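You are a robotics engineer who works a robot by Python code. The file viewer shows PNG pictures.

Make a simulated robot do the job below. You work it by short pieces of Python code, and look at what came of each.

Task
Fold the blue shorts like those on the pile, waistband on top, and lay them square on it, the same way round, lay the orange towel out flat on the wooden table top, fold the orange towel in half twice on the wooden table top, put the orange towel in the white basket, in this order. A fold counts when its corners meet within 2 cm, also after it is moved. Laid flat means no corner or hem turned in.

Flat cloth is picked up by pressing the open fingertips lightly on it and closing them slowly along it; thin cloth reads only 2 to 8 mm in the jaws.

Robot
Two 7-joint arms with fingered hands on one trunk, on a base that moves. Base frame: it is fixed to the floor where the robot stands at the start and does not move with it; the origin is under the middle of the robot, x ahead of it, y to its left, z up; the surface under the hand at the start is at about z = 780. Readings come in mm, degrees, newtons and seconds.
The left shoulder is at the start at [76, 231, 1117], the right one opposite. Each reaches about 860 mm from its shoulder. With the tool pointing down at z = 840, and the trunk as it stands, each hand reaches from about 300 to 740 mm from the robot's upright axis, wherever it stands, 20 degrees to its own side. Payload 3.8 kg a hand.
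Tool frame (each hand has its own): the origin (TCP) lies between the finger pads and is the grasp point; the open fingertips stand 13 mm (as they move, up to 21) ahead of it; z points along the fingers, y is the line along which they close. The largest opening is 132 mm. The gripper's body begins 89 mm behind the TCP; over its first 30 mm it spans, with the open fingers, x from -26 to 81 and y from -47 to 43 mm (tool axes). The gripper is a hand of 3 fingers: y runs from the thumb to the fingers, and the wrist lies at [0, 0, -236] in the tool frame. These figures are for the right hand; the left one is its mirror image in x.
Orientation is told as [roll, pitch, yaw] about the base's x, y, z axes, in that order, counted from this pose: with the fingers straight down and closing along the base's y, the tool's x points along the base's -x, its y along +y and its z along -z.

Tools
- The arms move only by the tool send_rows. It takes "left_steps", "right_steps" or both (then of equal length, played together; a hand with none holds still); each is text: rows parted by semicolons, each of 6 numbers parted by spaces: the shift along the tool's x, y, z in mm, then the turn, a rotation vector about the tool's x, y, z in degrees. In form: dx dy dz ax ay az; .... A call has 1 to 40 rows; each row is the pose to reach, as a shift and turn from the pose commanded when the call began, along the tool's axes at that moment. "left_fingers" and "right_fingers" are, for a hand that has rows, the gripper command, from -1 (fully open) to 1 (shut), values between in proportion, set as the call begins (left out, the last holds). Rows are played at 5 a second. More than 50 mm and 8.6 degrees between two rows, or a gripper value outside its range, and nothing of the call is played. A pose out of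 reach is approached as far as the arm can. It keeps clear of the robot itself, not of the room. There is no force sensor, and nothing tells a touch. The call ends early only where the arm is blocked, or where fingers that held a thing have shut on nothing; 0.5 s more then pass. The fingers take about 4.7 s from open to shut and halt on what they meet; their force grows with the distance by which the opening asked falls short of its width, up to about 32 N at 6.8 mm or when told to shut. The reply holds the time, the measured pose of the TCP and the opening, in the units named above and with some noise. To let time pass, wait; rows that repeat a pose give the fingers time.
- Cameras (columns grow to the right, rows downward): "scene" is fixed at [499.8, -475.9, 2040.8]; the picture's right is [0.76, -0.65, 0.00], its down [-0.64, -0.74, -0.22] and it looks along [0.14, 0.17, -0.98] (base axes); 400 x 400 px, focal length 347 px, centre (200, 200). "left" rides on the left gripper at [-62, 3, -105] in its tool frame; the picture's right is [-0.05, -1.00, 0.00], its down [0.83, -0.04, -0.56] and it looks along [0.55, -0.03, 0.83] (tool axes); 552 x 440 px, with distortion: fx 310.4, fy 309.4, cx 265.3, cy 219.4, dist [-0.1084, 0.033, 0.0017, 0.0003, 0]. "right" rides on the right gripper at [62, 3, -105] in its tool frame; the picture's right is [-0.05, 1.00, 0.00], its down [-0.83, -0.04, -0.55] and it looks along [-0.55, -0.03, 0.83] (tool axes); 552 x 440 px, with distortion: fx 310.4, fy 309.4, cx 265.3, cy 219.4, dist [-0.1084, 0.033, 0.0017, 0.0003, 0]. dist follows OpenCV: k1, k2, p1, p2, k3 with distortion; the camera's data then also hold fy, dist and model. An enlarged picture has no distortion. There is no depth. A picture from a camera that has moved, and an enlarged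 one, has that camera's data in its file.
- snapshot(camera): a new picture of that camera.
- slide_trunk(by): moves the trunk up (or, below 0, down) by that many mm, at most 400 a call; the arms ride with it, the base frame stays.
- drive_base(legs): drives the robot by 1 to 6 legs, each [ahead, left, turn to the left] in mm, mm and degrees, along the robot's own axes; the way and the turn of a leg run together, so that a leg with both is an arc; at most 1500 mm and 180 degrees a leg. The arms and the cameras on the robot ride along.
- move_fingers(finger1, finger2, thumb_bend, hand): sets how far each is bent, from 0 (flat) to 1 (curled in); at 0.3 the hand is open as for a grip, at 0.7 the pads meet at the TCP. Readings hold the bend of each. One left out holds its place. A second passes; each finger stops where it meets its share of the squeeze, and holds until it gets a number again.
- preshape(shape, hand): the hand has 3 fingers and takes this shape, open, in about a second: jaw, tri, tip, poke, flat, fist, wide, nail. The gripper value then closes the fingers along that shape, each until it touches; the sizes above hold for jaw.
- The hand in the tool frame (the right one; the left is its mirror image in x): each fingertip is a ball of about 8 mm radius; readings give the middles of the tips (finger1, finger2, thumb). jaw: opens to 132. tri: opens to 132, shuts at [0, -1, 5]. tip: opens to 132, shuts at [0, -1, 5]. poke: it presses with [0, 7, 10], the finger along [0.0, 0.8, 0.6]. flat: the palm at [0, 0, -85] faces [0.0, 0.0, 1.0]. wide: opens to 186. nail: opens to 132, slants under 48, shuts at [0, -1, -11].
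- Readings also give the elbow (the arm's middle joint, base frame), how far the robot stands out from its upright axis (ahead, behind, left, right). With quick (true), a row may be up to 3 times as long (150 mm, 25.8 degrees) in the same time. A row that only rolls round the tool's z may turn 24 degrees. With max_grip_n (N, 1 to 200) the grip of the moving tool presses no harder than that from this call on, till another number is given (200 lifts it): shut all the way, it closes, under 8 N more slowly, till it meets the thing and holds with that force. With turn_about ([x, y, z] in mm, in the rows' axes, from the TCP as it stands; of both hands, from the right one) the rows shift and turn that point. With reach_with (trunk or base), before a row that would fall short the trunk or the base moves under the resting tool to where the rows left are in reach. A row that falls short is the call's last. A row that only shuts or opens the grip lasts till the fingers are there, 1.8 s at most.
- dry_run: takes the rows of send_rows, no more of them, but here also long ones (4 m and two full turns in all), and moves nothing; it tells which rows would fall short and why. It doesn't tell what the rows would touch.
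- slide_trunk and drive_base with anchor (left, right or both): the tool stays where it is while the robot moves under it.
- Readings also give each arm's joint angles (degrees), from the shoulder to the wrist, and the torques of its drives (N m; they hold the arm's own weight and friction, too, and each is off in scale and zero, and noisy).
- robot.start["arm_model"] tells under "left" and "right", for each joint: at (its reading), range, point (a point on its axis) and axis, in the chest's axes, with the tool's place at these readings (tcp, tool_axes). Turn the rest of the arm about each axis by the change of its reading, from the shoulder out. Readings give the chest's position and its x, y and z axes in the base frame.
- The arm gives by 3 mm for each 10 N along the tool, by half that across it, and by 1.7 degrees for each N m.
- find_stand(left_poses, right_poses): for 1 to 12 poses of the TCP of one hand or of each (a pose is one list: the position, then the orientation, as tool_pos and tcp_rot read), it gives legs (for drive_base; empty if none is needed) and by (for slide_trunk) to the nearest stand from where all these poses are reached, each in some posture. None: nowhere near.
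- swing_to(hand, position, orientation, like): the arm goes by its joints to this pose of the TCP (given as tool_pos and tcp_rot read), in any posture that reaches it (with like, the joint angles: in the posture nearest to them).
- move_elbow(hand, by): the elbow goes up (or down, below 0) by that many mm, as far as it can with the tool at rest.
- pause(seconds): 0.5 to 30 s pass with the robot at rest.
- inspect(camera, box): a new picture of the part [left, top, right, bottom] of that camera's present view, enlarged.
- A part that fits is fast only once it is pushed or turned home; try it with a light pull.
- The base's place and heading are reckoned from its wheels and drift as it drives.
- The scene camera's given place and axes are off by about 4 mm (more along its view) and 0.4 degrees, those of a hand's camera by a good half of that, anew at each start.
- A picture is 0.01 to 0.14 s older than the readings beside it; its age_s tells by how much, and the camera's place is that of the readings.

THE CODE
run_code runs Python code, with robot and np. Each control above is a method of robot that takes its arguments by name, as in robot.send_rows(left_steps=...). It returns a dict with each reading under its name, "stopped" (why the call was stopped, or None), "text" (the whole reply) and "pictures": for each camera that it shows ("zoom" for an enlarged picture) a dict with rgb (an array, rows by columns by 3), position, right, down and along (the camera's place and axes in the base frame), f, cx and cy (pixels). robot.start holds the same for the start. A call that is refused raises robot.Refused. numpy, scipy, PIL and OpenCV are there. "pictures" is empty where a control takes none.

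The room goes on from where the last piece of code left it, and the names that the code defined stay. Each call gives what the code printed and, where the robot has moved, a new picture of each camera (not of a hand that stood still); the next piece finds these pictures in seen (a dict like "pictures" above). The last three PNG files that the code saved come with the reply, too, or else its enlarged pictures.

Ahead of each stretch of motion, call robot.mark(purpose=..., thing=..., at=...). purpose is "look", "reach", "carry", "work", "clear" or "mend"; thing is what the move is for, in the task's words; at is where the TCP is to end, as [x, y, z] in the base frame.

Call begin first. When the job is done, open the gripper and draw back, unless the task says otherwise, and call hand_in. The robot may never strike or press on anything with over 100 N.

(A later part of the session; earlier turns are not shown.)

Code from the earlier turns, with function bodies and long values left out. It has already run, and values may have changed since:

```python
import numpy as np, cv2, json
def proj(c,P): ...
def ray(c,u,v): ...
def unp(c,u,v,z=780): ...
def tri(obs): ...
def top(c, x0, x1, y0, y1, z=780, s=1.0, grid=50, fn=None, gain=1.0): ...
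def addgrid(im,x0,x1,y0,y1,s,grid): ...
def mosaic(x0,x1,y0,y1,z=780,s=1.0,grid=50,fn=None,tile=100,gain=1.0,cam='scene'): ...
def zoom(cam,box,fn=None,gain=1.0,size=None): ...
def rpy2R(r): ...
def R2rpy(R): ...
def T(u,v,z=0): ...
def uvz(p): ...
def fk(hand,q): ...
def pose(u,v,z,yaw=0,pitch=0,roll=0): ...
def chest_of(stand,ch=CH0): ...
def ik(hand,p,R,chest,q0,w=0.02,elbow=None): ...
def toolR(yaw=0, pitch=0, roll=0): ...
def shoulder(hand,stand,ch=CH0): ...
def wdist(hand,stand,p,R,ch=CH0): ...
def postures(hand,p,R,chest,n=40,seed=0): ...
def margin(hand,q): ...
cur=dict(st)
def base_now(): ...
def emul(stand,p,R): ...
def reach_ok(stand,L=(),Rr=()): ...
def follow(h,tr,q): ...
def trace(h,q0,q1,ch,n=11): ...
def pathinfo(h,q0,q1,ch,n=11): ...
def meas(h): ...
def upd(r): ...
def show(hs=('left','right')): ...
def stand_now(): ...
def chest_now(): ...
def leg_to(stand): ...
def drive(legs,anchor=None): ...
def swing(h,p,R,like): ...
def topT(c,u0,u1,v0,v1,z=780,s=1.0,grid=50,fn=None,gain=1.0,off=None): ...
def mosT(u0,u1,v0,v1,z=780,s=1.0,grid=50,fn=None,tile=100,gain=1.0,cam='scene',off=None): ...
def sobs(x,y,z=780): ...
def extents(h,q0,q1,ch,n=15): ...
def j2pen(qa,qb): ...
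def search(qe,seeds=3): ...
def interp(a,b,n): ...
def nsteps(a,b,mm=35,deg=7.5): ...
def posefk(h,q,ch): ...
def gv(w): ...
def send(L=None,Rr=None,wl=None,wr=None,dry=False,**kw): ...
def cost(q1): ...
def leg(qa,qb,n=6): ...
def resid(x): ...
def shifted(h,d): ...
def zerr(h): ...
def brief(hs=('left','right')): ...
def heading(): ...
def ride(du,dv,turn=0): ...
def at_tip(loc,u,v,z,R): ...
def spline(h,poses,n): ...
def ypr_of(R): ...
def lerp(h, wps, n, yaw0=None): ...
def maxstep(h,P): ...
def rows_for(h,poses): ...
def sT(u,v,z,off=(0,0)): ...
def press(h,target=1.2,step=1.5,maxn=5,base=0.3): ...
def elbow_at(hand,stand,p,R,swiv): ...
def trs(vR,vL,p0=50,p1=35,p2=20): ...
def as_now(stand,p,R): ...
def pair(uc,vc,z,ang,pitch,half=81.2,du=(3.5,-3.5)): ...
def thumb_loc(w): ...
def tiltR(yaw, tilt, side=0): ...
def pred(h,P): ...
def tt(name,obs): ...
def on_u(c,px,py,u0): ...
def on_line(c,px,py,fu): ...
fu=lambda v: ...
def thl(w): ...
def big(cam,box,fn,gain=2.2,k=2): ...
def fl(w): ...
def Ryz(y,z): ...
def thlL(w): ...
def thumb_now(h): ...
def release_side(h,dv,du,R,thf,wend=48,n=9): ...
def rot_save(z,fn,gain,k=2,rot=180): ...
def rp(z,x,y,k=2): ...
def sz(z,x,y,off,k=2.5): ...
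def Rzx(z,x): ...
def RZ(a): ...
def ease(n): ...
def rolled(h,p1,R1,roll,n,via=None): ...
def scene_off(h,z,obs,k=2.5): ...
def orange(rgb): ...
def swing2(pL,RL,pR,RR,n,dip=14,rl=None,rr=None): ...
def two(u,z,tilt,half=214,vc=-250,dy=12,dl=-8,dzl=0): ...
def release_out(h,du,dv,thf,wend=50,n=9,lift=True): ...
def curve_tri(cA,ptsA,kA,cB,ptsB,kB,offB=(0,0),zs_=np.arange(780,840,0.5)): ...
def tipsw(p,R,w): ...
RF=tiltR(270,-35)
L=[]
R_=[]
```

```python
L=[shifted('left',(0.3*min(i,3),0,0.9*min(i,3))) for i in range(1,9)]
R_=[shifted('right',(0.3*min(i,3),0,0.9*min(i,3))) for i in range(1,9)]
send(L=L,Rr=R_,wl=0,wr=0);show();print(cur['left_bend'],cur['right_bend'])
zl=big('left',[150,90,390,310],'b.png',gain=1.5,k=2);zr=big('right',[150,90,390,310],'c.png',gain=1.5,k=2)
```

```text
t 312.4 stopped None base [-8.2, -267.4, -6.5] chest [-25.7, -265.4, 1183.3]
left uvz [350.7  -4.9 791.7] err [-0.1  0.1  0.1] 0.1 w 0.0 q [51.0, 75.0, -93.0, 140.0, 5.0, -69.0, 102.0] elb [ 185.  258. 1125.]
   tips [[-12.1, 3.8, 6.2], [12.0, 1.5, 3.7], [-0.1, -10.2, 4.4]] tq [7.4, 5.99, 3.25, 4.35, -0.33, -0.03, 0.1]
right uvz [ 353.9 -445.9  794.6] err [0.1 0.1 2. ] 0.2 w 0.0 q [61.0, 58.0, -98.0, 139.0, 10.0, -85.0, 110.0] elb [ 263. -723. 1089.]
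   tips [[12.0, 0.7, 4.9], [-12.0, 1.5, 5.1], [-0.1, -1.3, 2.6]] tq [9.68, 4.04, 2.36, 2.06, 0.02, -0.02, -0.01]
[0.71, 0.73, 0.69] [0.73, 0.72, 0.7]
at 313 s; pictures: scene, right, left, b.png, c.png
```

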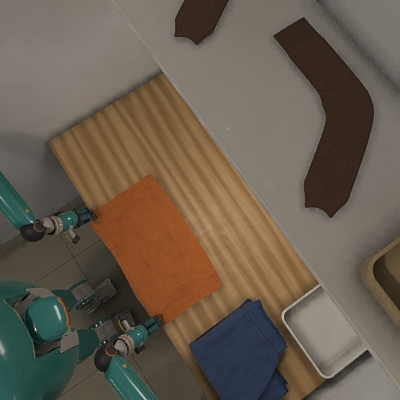

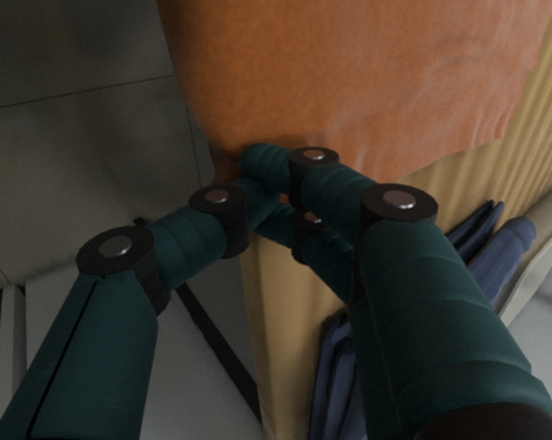

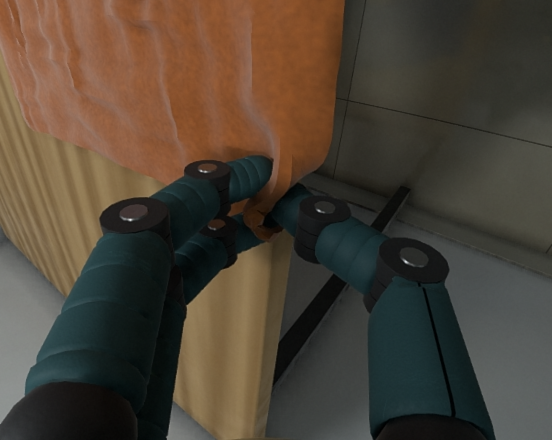

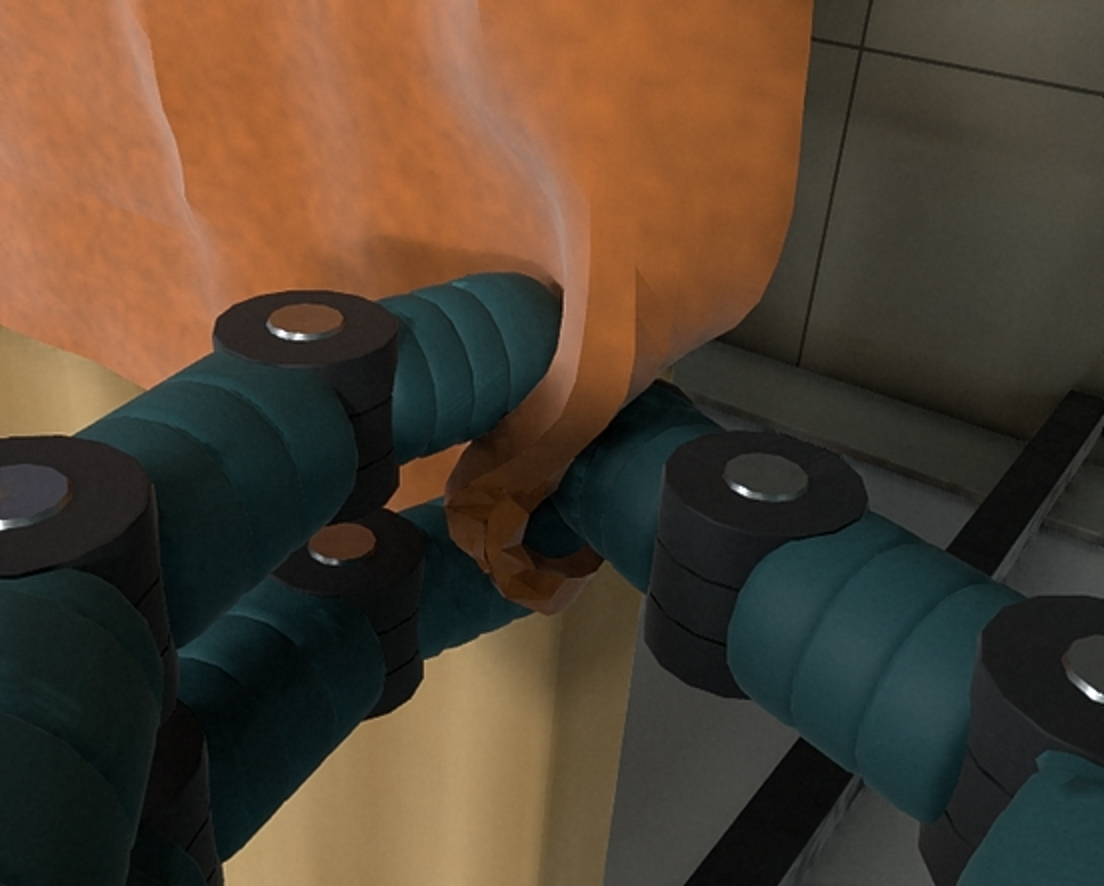

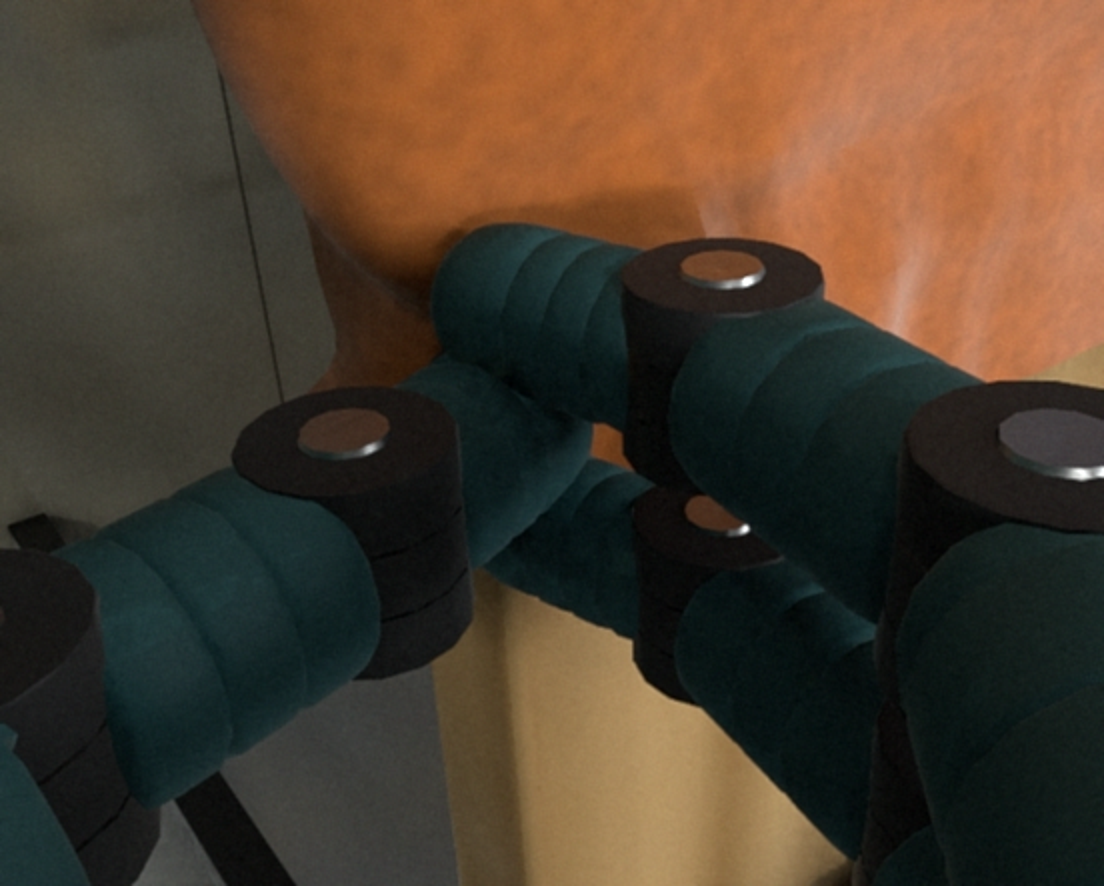

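```python
L=spline('left',[at_tip(thl(62),316,-5,762,RF)],[11])
R_=spline('right',[at_tip(thl(62),319,-446,762,RF)],[11])
print(uvz(L[-1][0]),tipsw(*L[-1],62))
robot.mark(purpose='mend',thing='orange towel',at=L[-1][0].tolist())
send(L=L,Rr=R_,wl=62,wr=62);show()
sc=robot.snapshot(camera='scene')['pictures']['scene']
raw=mosT(280,680,-560,100,z=782,s=1.6,fn='a.png')
zl=big('left',[150,90,390,310],'b.png',gain=1.5,k=2);zr=big('right',[150,90,390,310],'c.png',gain=1.5,k=2)
```

```text
[346.13587269  -5.4        788.35069596] (array([316.,  -5., 762.]), array([380.42639329,  -5.4       , 806.50145894]))
t 315.7 stopped None base [-8.2, -267.4, -6.5] chest [-25.5, -265.4, 1183.3]
left uvz [346.6  -4.8 788. ] err [ 0.4  0.6 -0.4] 0.2 w 62.4 q [50.0, 75.0, -93.0, 140.0, 4.0, -69.0, 103.0] elb [ 183.  258. 1122.]
   tips [[-12.3, 39.2, 4.4], [11.8, 40.0, 5.4], [0.3, -40.8, 4.4]] tq [7.41, 7.0, 3.55, 4.28, -0.55, -0.11, 0.09]
right uvz [ 349.2 -445.9  788.9] err [0.1 0.5 0.5] 0.2 w 61.5 q [60.0, 57.0, -99.0, 139.0, 9.0, -85.0, 110.0] elb [ 261. -723. 1083.]
   tips [[12.2, 38.4, 5.8], [-12.2, 39.0, 6.4], [-0.4, -40.0, 4.0]] tq [10.43, 3.6, 3.49, 3.2, -0.36, -0.1, 0.03]
at 316 s; pictures: scene, right, left, a.png, b.png, c.png
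```

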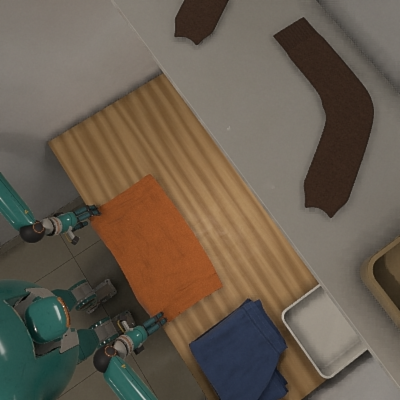

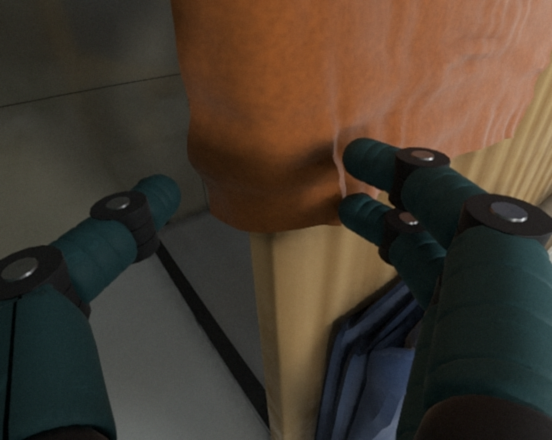

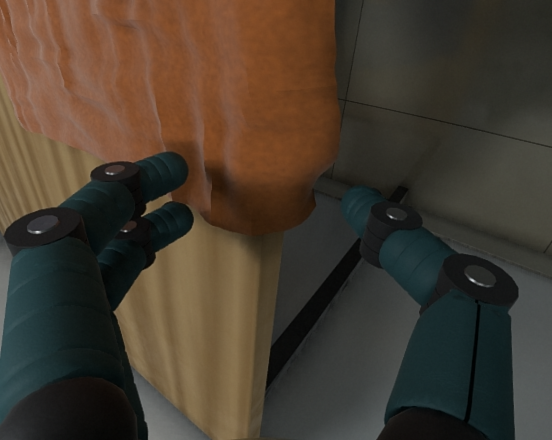

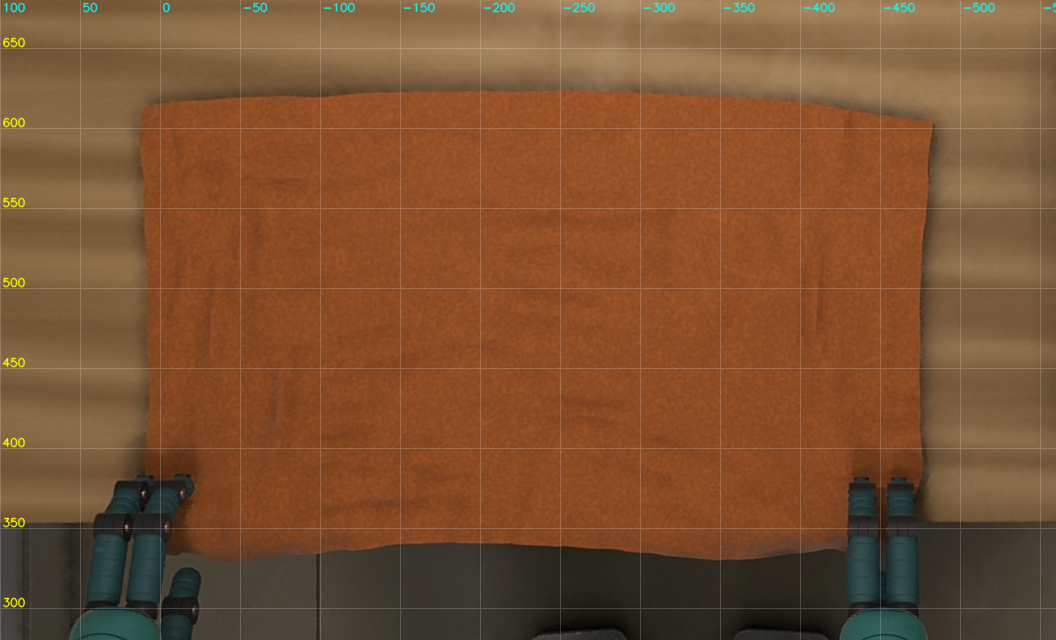

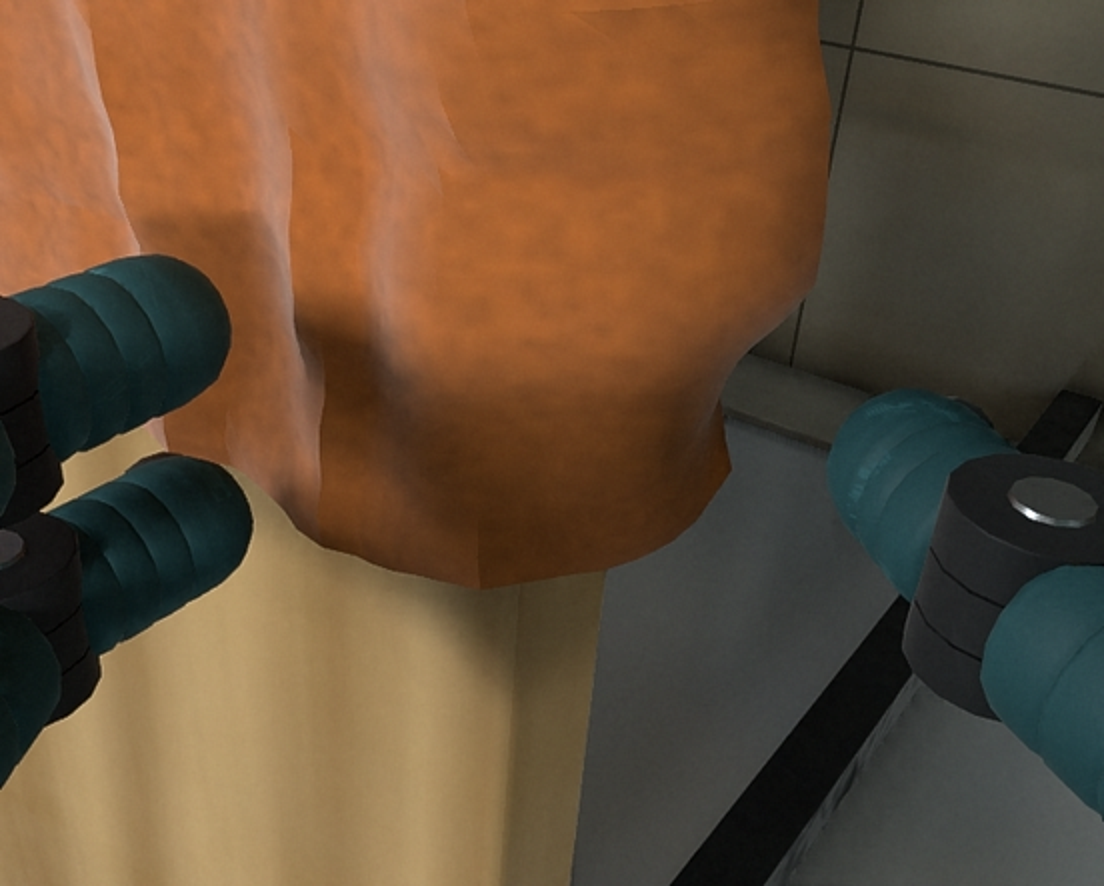

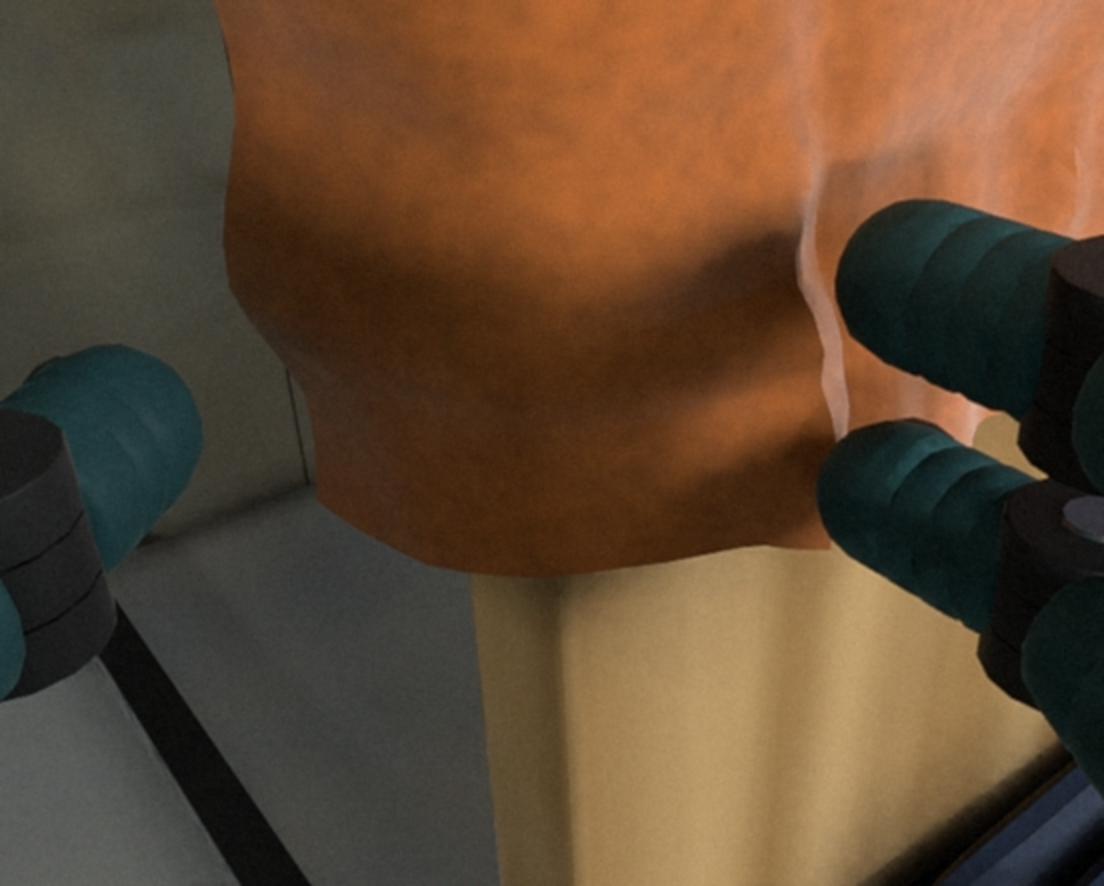

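```python
def on_v(c,px,py,v0):
    d=ray(c,px,py);o=uvz(c['position']);dd=uvz(c['position']+d)-o;return (o+dd*(v0-o[1])/dd[1]).round(0).tolist()
for v0 in (12,18): print('L side',[on_v(zl,x/2,y/2,v0) for x,y in [(325,547),(480,587),(600,570),(690,525),(730,465)]])
for v0 in (-5,-20): print('L sil',[on_v(zl,x/2,y/2,v0) for x,y in [(720,410),(740,360),(810,290),(830,140)]])
for v0 in (-464,-470): print('R side',[on_v(zr,x/2,y/2,v0) for x,y in [(770,547),(620,568),(520,575),(420,562),(318,497)]])
for v0 in (-446,-430): print('R sil',[on_v(zr,x/2,y/2,v0) for x,y in [(310,410),(285,360),(228,280),(232,100)]])
print('table L',on_u(zl,515/2,640/2,356),on_u(zl,597/2,640/2,356),'R',on_u(zr,565/2,640/2,359),on_u(zr,478/2,640/2,359))
x,y=proj(sc,T(345,-10,770));zs=big('scene',[x-20,y-20,x+20,y+20],'a.png',gain=1.6,k=2.5)
x,y=proj(sc,T(345,-450,770));zs2=big('scene',[x-20,y-20,x+20,y+20],'b.png',gain=1.6,k=2.5)
```

```text
L side [[369.0, 12.0, 794.0], [351.0, 12.0, 789.0], [342.0, 12.0, 778.0], [339.0, 12.0, 764.0], [341.0, 12.0, 748.0]]
L side [[375.0, 18.0, 788.0], [355.0, 18.0, 783.0], [346.0, 18.0, 771.0], [342.0, 18.0, 755.0], [345.0, 18.0, 738.0]]
L sil [[336.0, -5.0, 765.0], [340.0, -5.0, 752.0], [343.0, -5.0, 726.0], [371.0, -5.0, 655.0]]
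L sil [[325.0, -20.0, 792.0], [328.0, -20.0, 782.0], [330.0, -20.0, 762.0], [351.0, -20.0, 708.0]]
R side [[376.0, -464.0, 797.0], [360.0, -464.0, 790.0], [351.0, -464.0, 784.0], [343.0, -464.0, 774.0], [340.0, -464.0, 754.0]]
R side [[382.0, -470.0, 791.0], [365.0, -470.0, 783.0], [355.0, -470.0, 777.0], [347.0, -470.0, 767.0], [344.0, -470.0, 745.0]]
R sil [[337.0, -446.0, 764.0], [340.0, -446.0, 751.0], [345.0, -446.0, 723.0], [385.0, -446.0, 632.0]]
R sil [[326.0, -430.0, 793.0], [328.0, -430.0, 783.0], [332.0, -430.0, 762.0], [361.0, -430.0, 695.0]]
table L [356.0, 32.0, 774.0] [356.0, 46.0, 752.0] R [359.0, -480.0, 780.0] [359.0, -494.0, 758.0]
at 316 s; pictures: a.png, b.png
```

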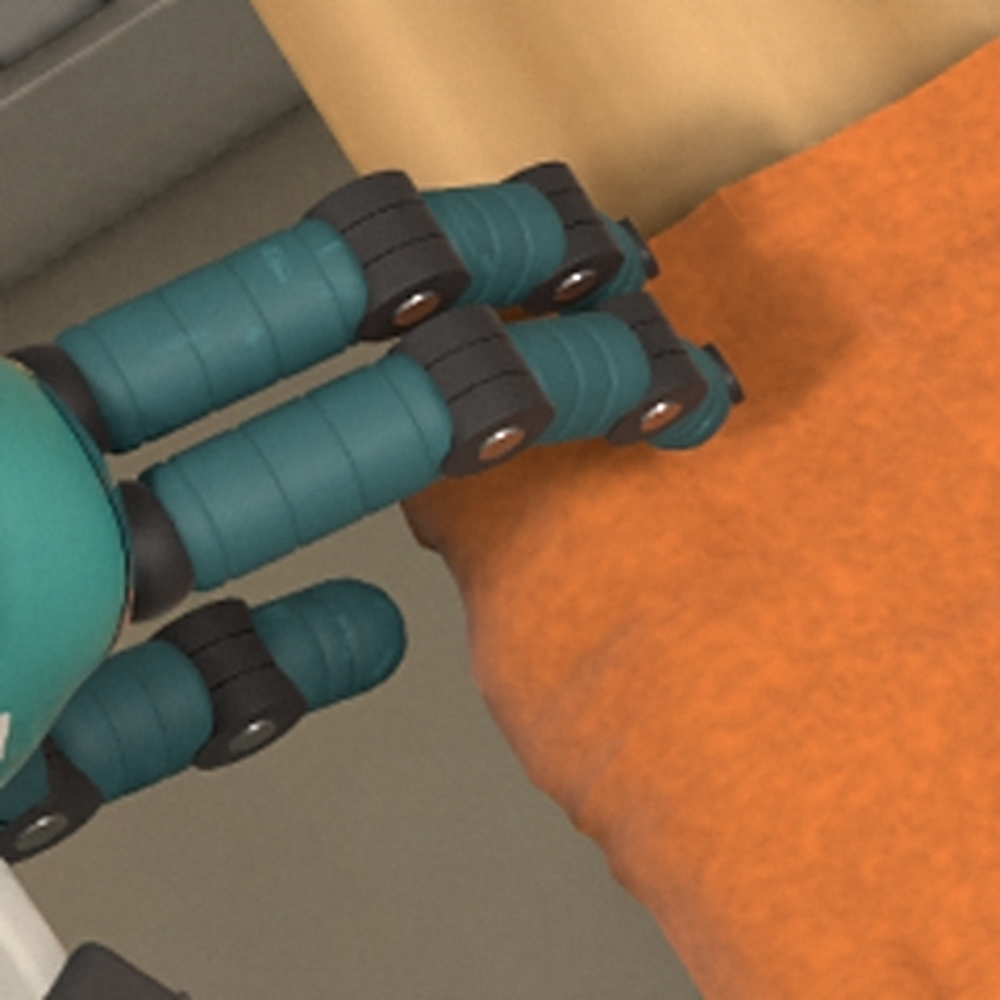

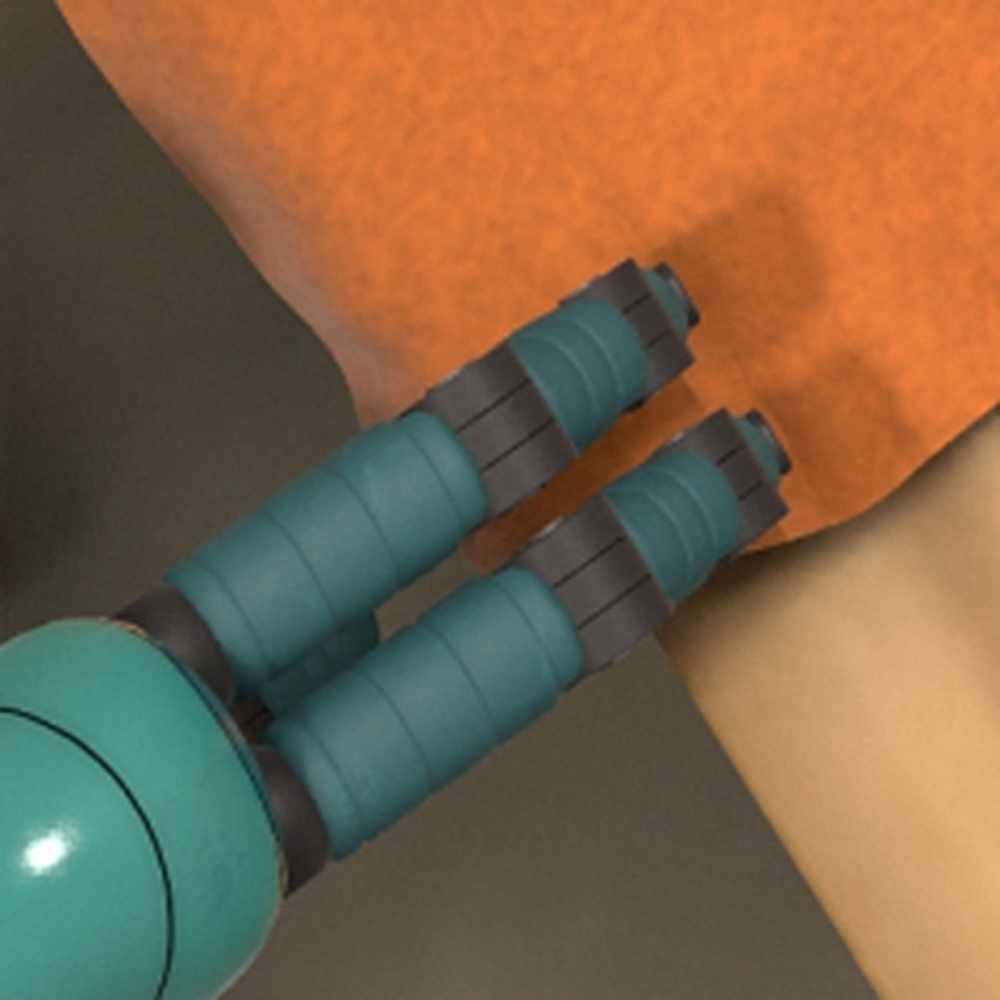

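```python
L=[];R_=[]
for i,(du,z) in enumerate([(0,804),(1,800),(2,796),(3,793),(4,790.5),(4,788.5),(7,788.3),(12,788.3),(18,788.3),(24,788.3),(29,788.3),(31,788.3)]):
    w=min(90,62+5.6*(i+1))
    L.append(at_tip(fl(w),381+du,-5,z,RF));R_.append(at_tip(fl(w),384+du*0.93,-446,z+1.2,RF))
robot.mark(purpose='mend',thing='orange towel',at=L[-1][0].tolist())
send(L=L,Rr=R_,wl=90,wr=90);show()
raw=mosT(280,680,-560,100,z=782,s=1.6,fn='a.png')
zl=big('left',[100,90,340,310],'b.png',gain=1.5,k=2);zr=big('right',[210,90,450,310],'c.png',gain=1.5,k=2)
```

```text
t 318.5 stopped None base [-8.1, -267.4, -6.5] chest [-24.9, -265.4, 1182.8]
left uvz [365.3  -5.1 762.5] err [-0.9 -0.1  0.4] 0.1 w 91.1 q [50.0, 72.0, -93.0, 134.0, 4.0, -66.0, 103.0] elb [ 193.  251. 1108.]
   tips [[-11.4, 53.7, 4.1], [11.4, 54.0, 6.1], [0.0, -54.1, 3.2]] tq [8.34, 6.73, 4.09, 4.59, -0.44, -0.07, 0.02]
right uvz [ 366.5 -445.9  763.8] err [-0.5  0.1  0.5] 0.4 w 90.3 q [59.0, 56.0, -99.0, 133.0, 8.0, -81.0, 110.0] elb [ 261. -718. 1074.]
   tips [[11.5, 52.9, 5.0], [-11.7, 53.6, 5.0], [0.1, -53.4, 4.1]] tq [10.78, 4.23, 3.14, 1.82, -0.01, 0.18, -0.01]
at 319 s; pictures: scene, right, left, a.png, b.png, c.png
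```

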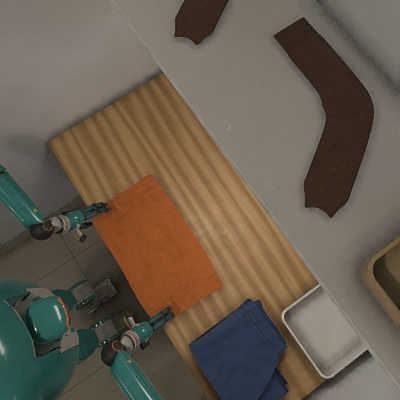

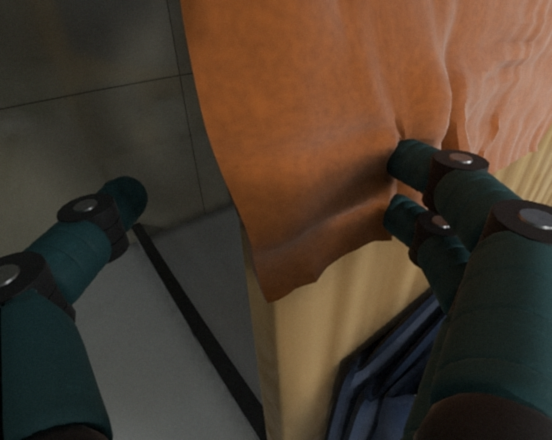

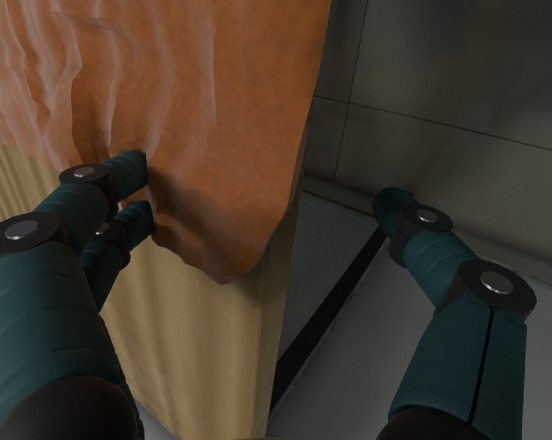

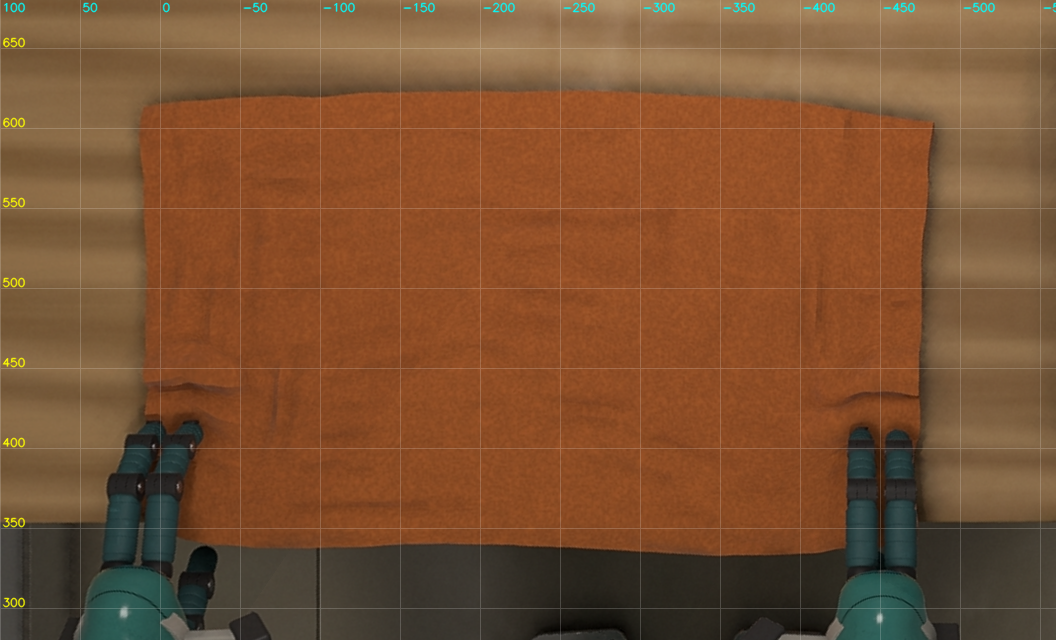

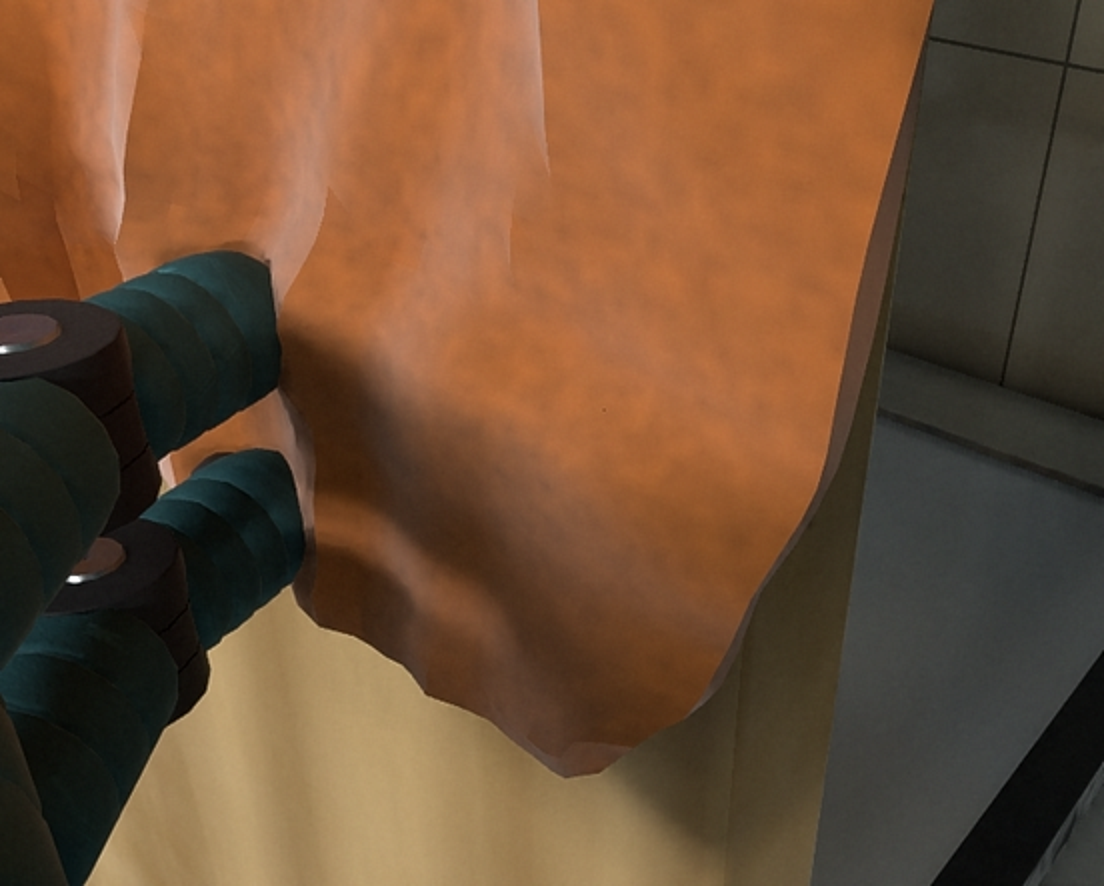

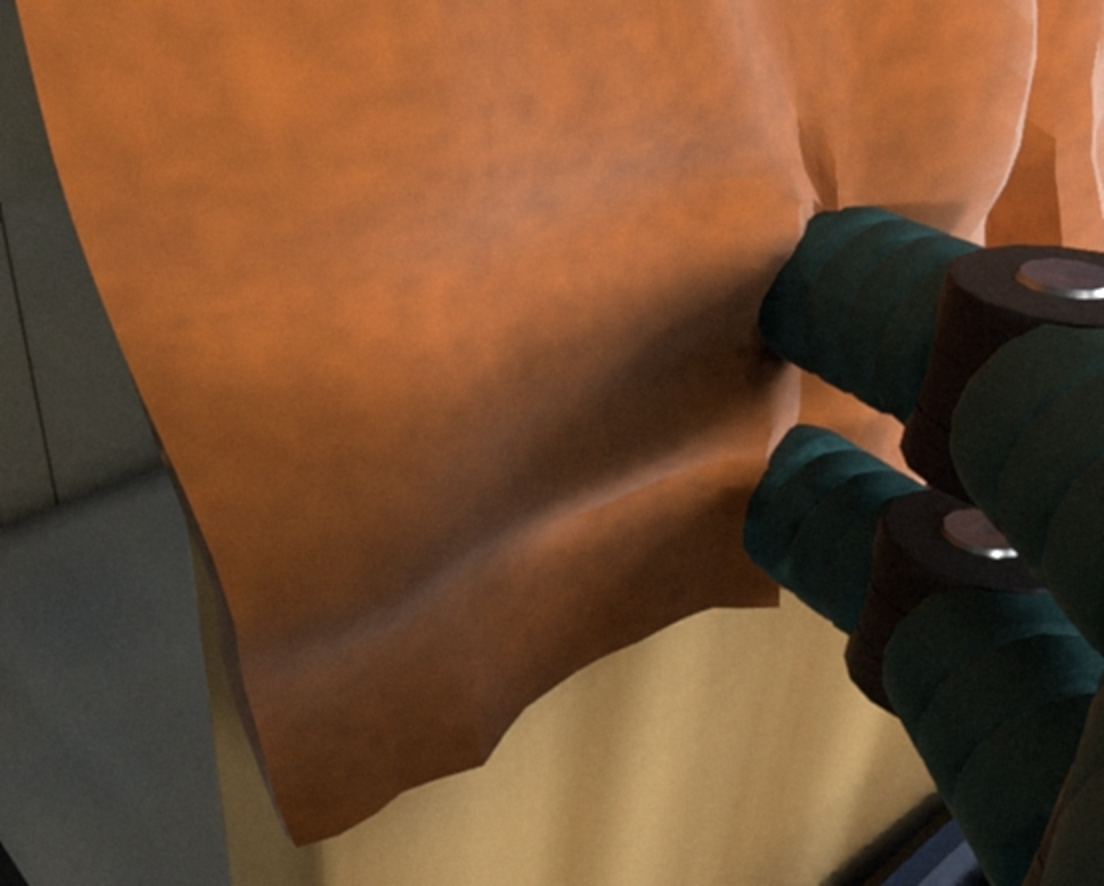

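```python
L=spline('left',[at_tip(fl(90),399,-5,788.3,RF)],[3]);R_=spline('right',[at_tip(fl(90),403,-446,789.5,RF)],[3])
L+=[at_tip(fl(90),401,-5,795,RF)];R_+=[at_tip(fl(90),405,-446,796,RF)]
robot.mark(purpose='reach',thing='orange towel',at=at_tip(thl(44),344,-5,766,RF)[0].tolist())
send(L=L,Rr=R_)
t0L=thumb_now('left');t0R=thumb_now('right');print(t0L,t0R)
L=[];R_=[]
for i in range(1,10):
    w=max(44,90-5.6*i);fu=min(1,i/6);fz=i/9
    L.append(at_tip(thl(w),t0L[0]+(344-t0L[0])*fu,-5,t0L[2]+(766-t0L[2])*fz,RF));R_.append(at_tip(thl(w),t0R[0]+(347-t0R[0])*fu,-446,t0R[2]+(766-t0R[2])*fz,RF))
    print(w,np.round(tipsw(*L[-1],w)).tolist())
send(L=L,Rr=R_,wl=44,wr=44);show()
zl=big('left',[150,90,390,310],'b.png',gain=1.5,k=2);zr=big('right',[150,90,390,310],'c.png',gain=1.5,k=2)
raw=mosT(280,480,-560,100,z=782,s=1.6,fn='a.png')
```

```text
[312.76066978  -5.         735.16739516] [ 318.44859901 -446.          733.93112708]
84.4 [[318.0, -5.0, 739.0], [401.0, -5.0, 796.0]]
78.8 [[323.0, -5.0, 742.0], [401.0, -5.0, 796.0]]
73.2 [[328.0, -5.0, 745.0], [402.0, -5.0, 796.0]]
67.6 [[334.0, -5.0, 749.0], [403.0, -5.0, 797.0]]
62.0 [[339.0, -5.0, 752.0], [403.0, -5.0, 797.0]]
56.400000000000006 [[344.0, -5.0, 756.0], [404.0, -5.0, 797.0]]
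50.800000000000004 [[344.0, -5.0, 759.0], [399.0, -5.0, 797.0]]
45.2 [[344.0, -5.0, 763.0], [395.0, -5.0, 797.0]]
44 [[344.0, -5.0, 766.0], [394.0, -5.0, 800.0]]
t 322.2 stopped None base [-8.1, -267.4, -6.5] chest [-26.0, -265.4, 1183.7]
left uvz [367.   -5.1 787.2] err [0.3 0.3 0. ] 0.1 w 43.5 q [52.0, 74.0, -92.0, 137.0, 7.0, -67.0, 101.0] elb [ 189.  255. 1124.]
   tips [[-11.8, 30.6, 4.8], [11.2, 29.7, 4.8], [-0.3, -31.4, 4.2]] tq [7.68, 5.94, 4.11, 4.38, -0.53, -0.07, 0.04]
right uvz [ 369.  -446.6  787.2] err [-0.7 -0.2  0. ] 0.3 w 26.0 q [61.0, 57.0, -98.0, 136.0, 12.0, -82.0, 109.0] elb [ 264. -722. 1091.]
   tips [[11.9, 19.4, 4.9], [-12.2, 18.7, 4.5], [0.4, -21.8, 4.0]] tq [12.62, 4.73, 4.14, 1.91, -0.63, -0.07, -0.04]
at 322 s; pictures: scene, right, left, b.png, c.png, a.png
```

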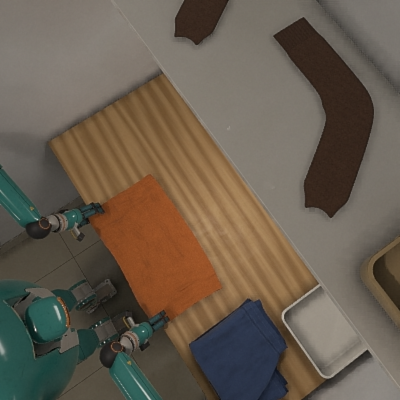

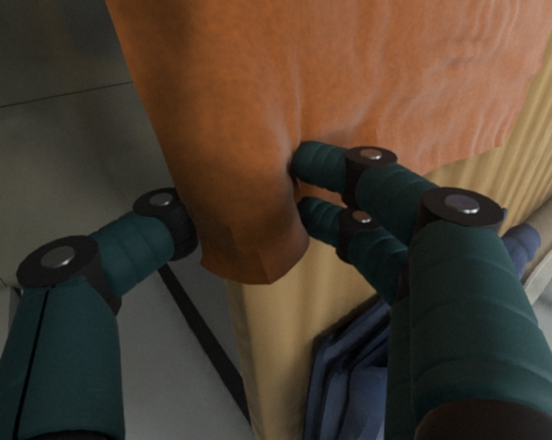

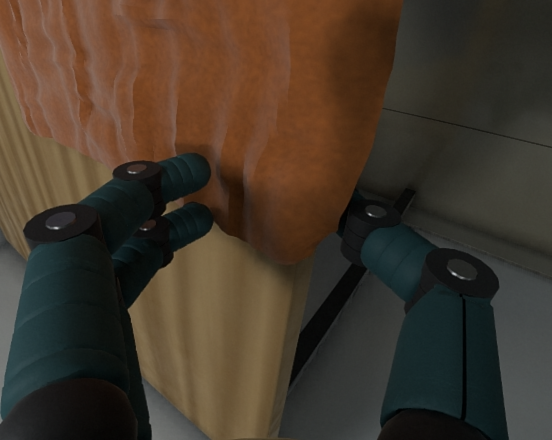

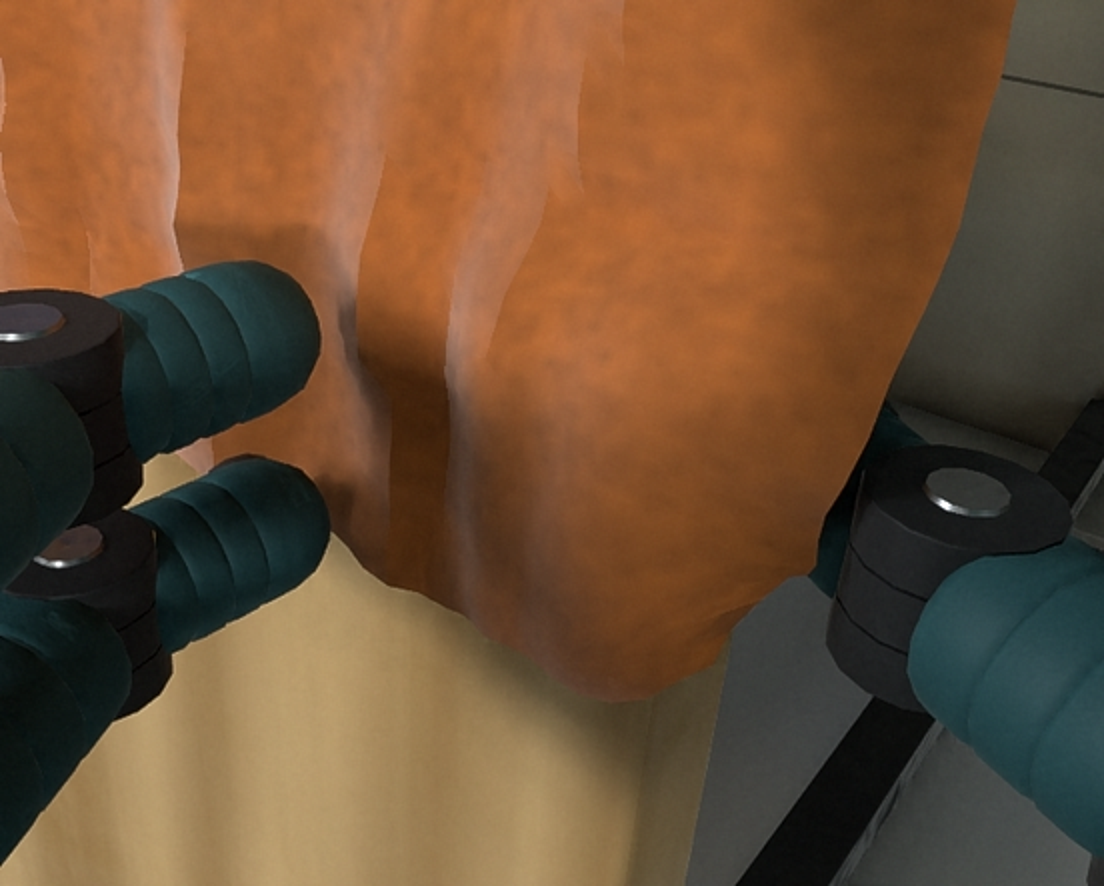

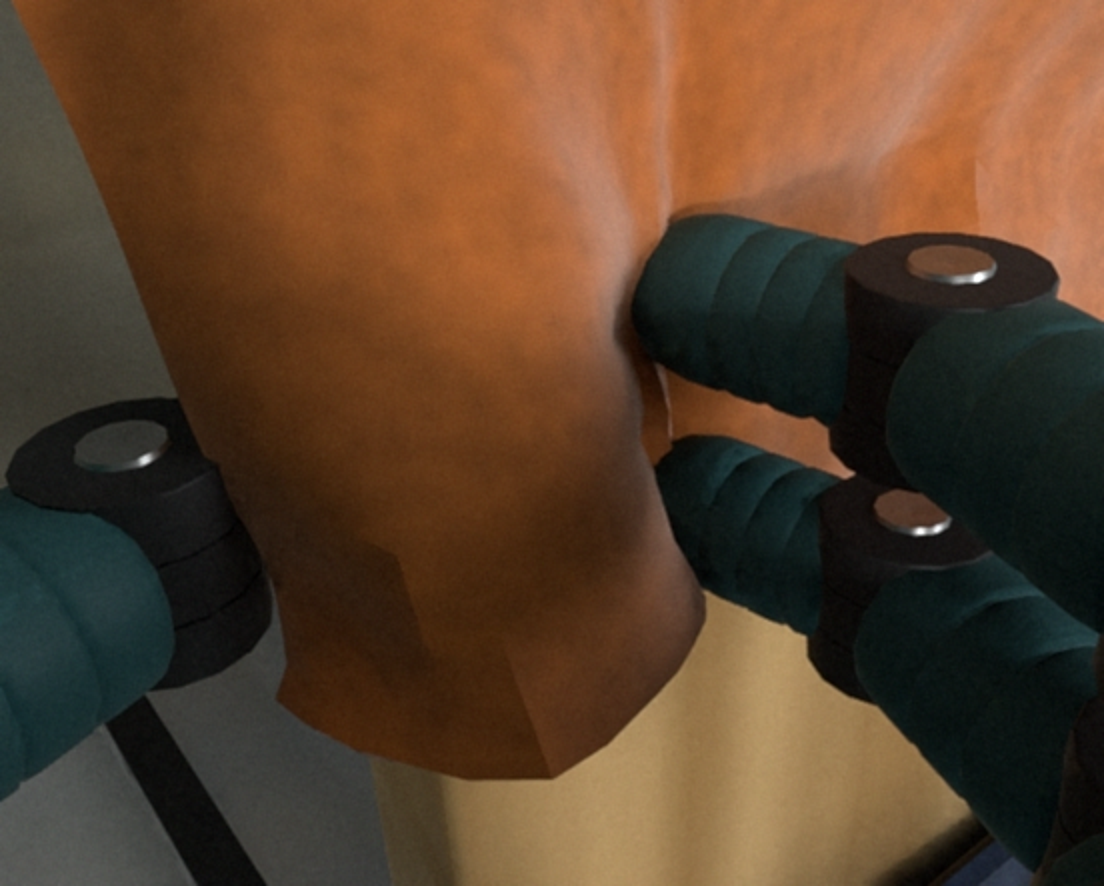

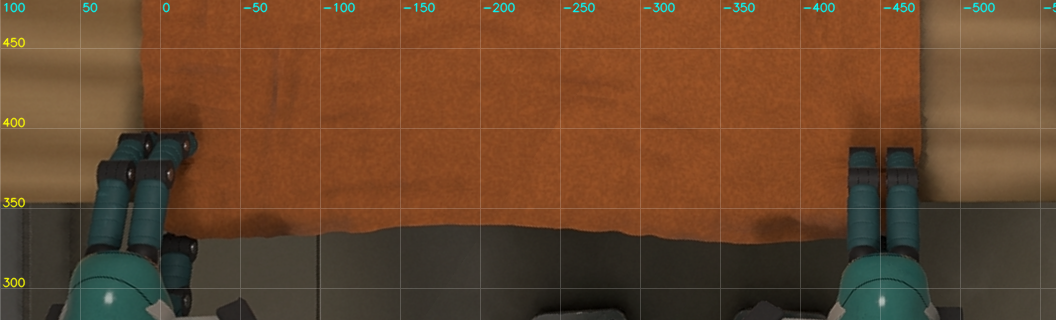

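```python
L=[];R_=[]
for i in range(1,10):
    wl_=max(3,43.5-5.6*i);wr_=max(3,26-5.6*i)
    L.append(at_tip(thl(wl_),np.interp(i,[0,3,6],[344,343,342]),-5,np.interp(i,[0,2,4,7],[766,779,787,792]),RF))
    R_.append(at_tip(thl(wr_),np.interp(i,[0,1,3],[353,349,347]),-446,np.interp(i,[0,1,2,4],[771,779,786,792]),RF))
robot.mark(purpose='reach',thing='orange towel',at=L[-1][0].tolist())
send(L=L,Rr=R_,wl=0,wr=0);show()
zl=big('left',[150,90,390,310],'b.png',gain=1.5,k=2);zr=big('right',[150,90,390,310],'c.png',gain=1.5,k=2)
```

```text
t 324.4 stopped None base [-8.1, -267.4, -6.5] chest [-25.8, -265.5, 1183.7]
left uvz [348.   -4.8 801.2] err [ 0.   0.6 -0.2] 0.1 w 0.0 q [50.0, 76.0, -91.0, 142.0, 6.0, -70.0, 102.0] elb [ 180.  261. 1130.]
   tips [[-11.6, 8.9, 6.0], [11.9, 10.1, 6.4], [-0.6, -5.5, 6.0]] tq [8.12, 6.53, 3.53, 4.04, -0.54, -0.07, 0.06]
right uvz [ 353.7 -446.3  801.7] err [0.7 0.1 0.3] 0.2 w 0.0 q [61.0, 58.0, -98.0, 140.0, 11.0, -85.0, 109.0] elb [ 262. -725. 1092.]
   tips [[12.5, 5.0, 6.1], [-12.3, 4.3, 5.9], [0.4, -7.7, 5.1]] tq [10.88, 3.71, 3.55, 2.72, -0.31, 0.0, 0.03]
at 324 s; pictures: scene, right, left, b.png, c.png
```

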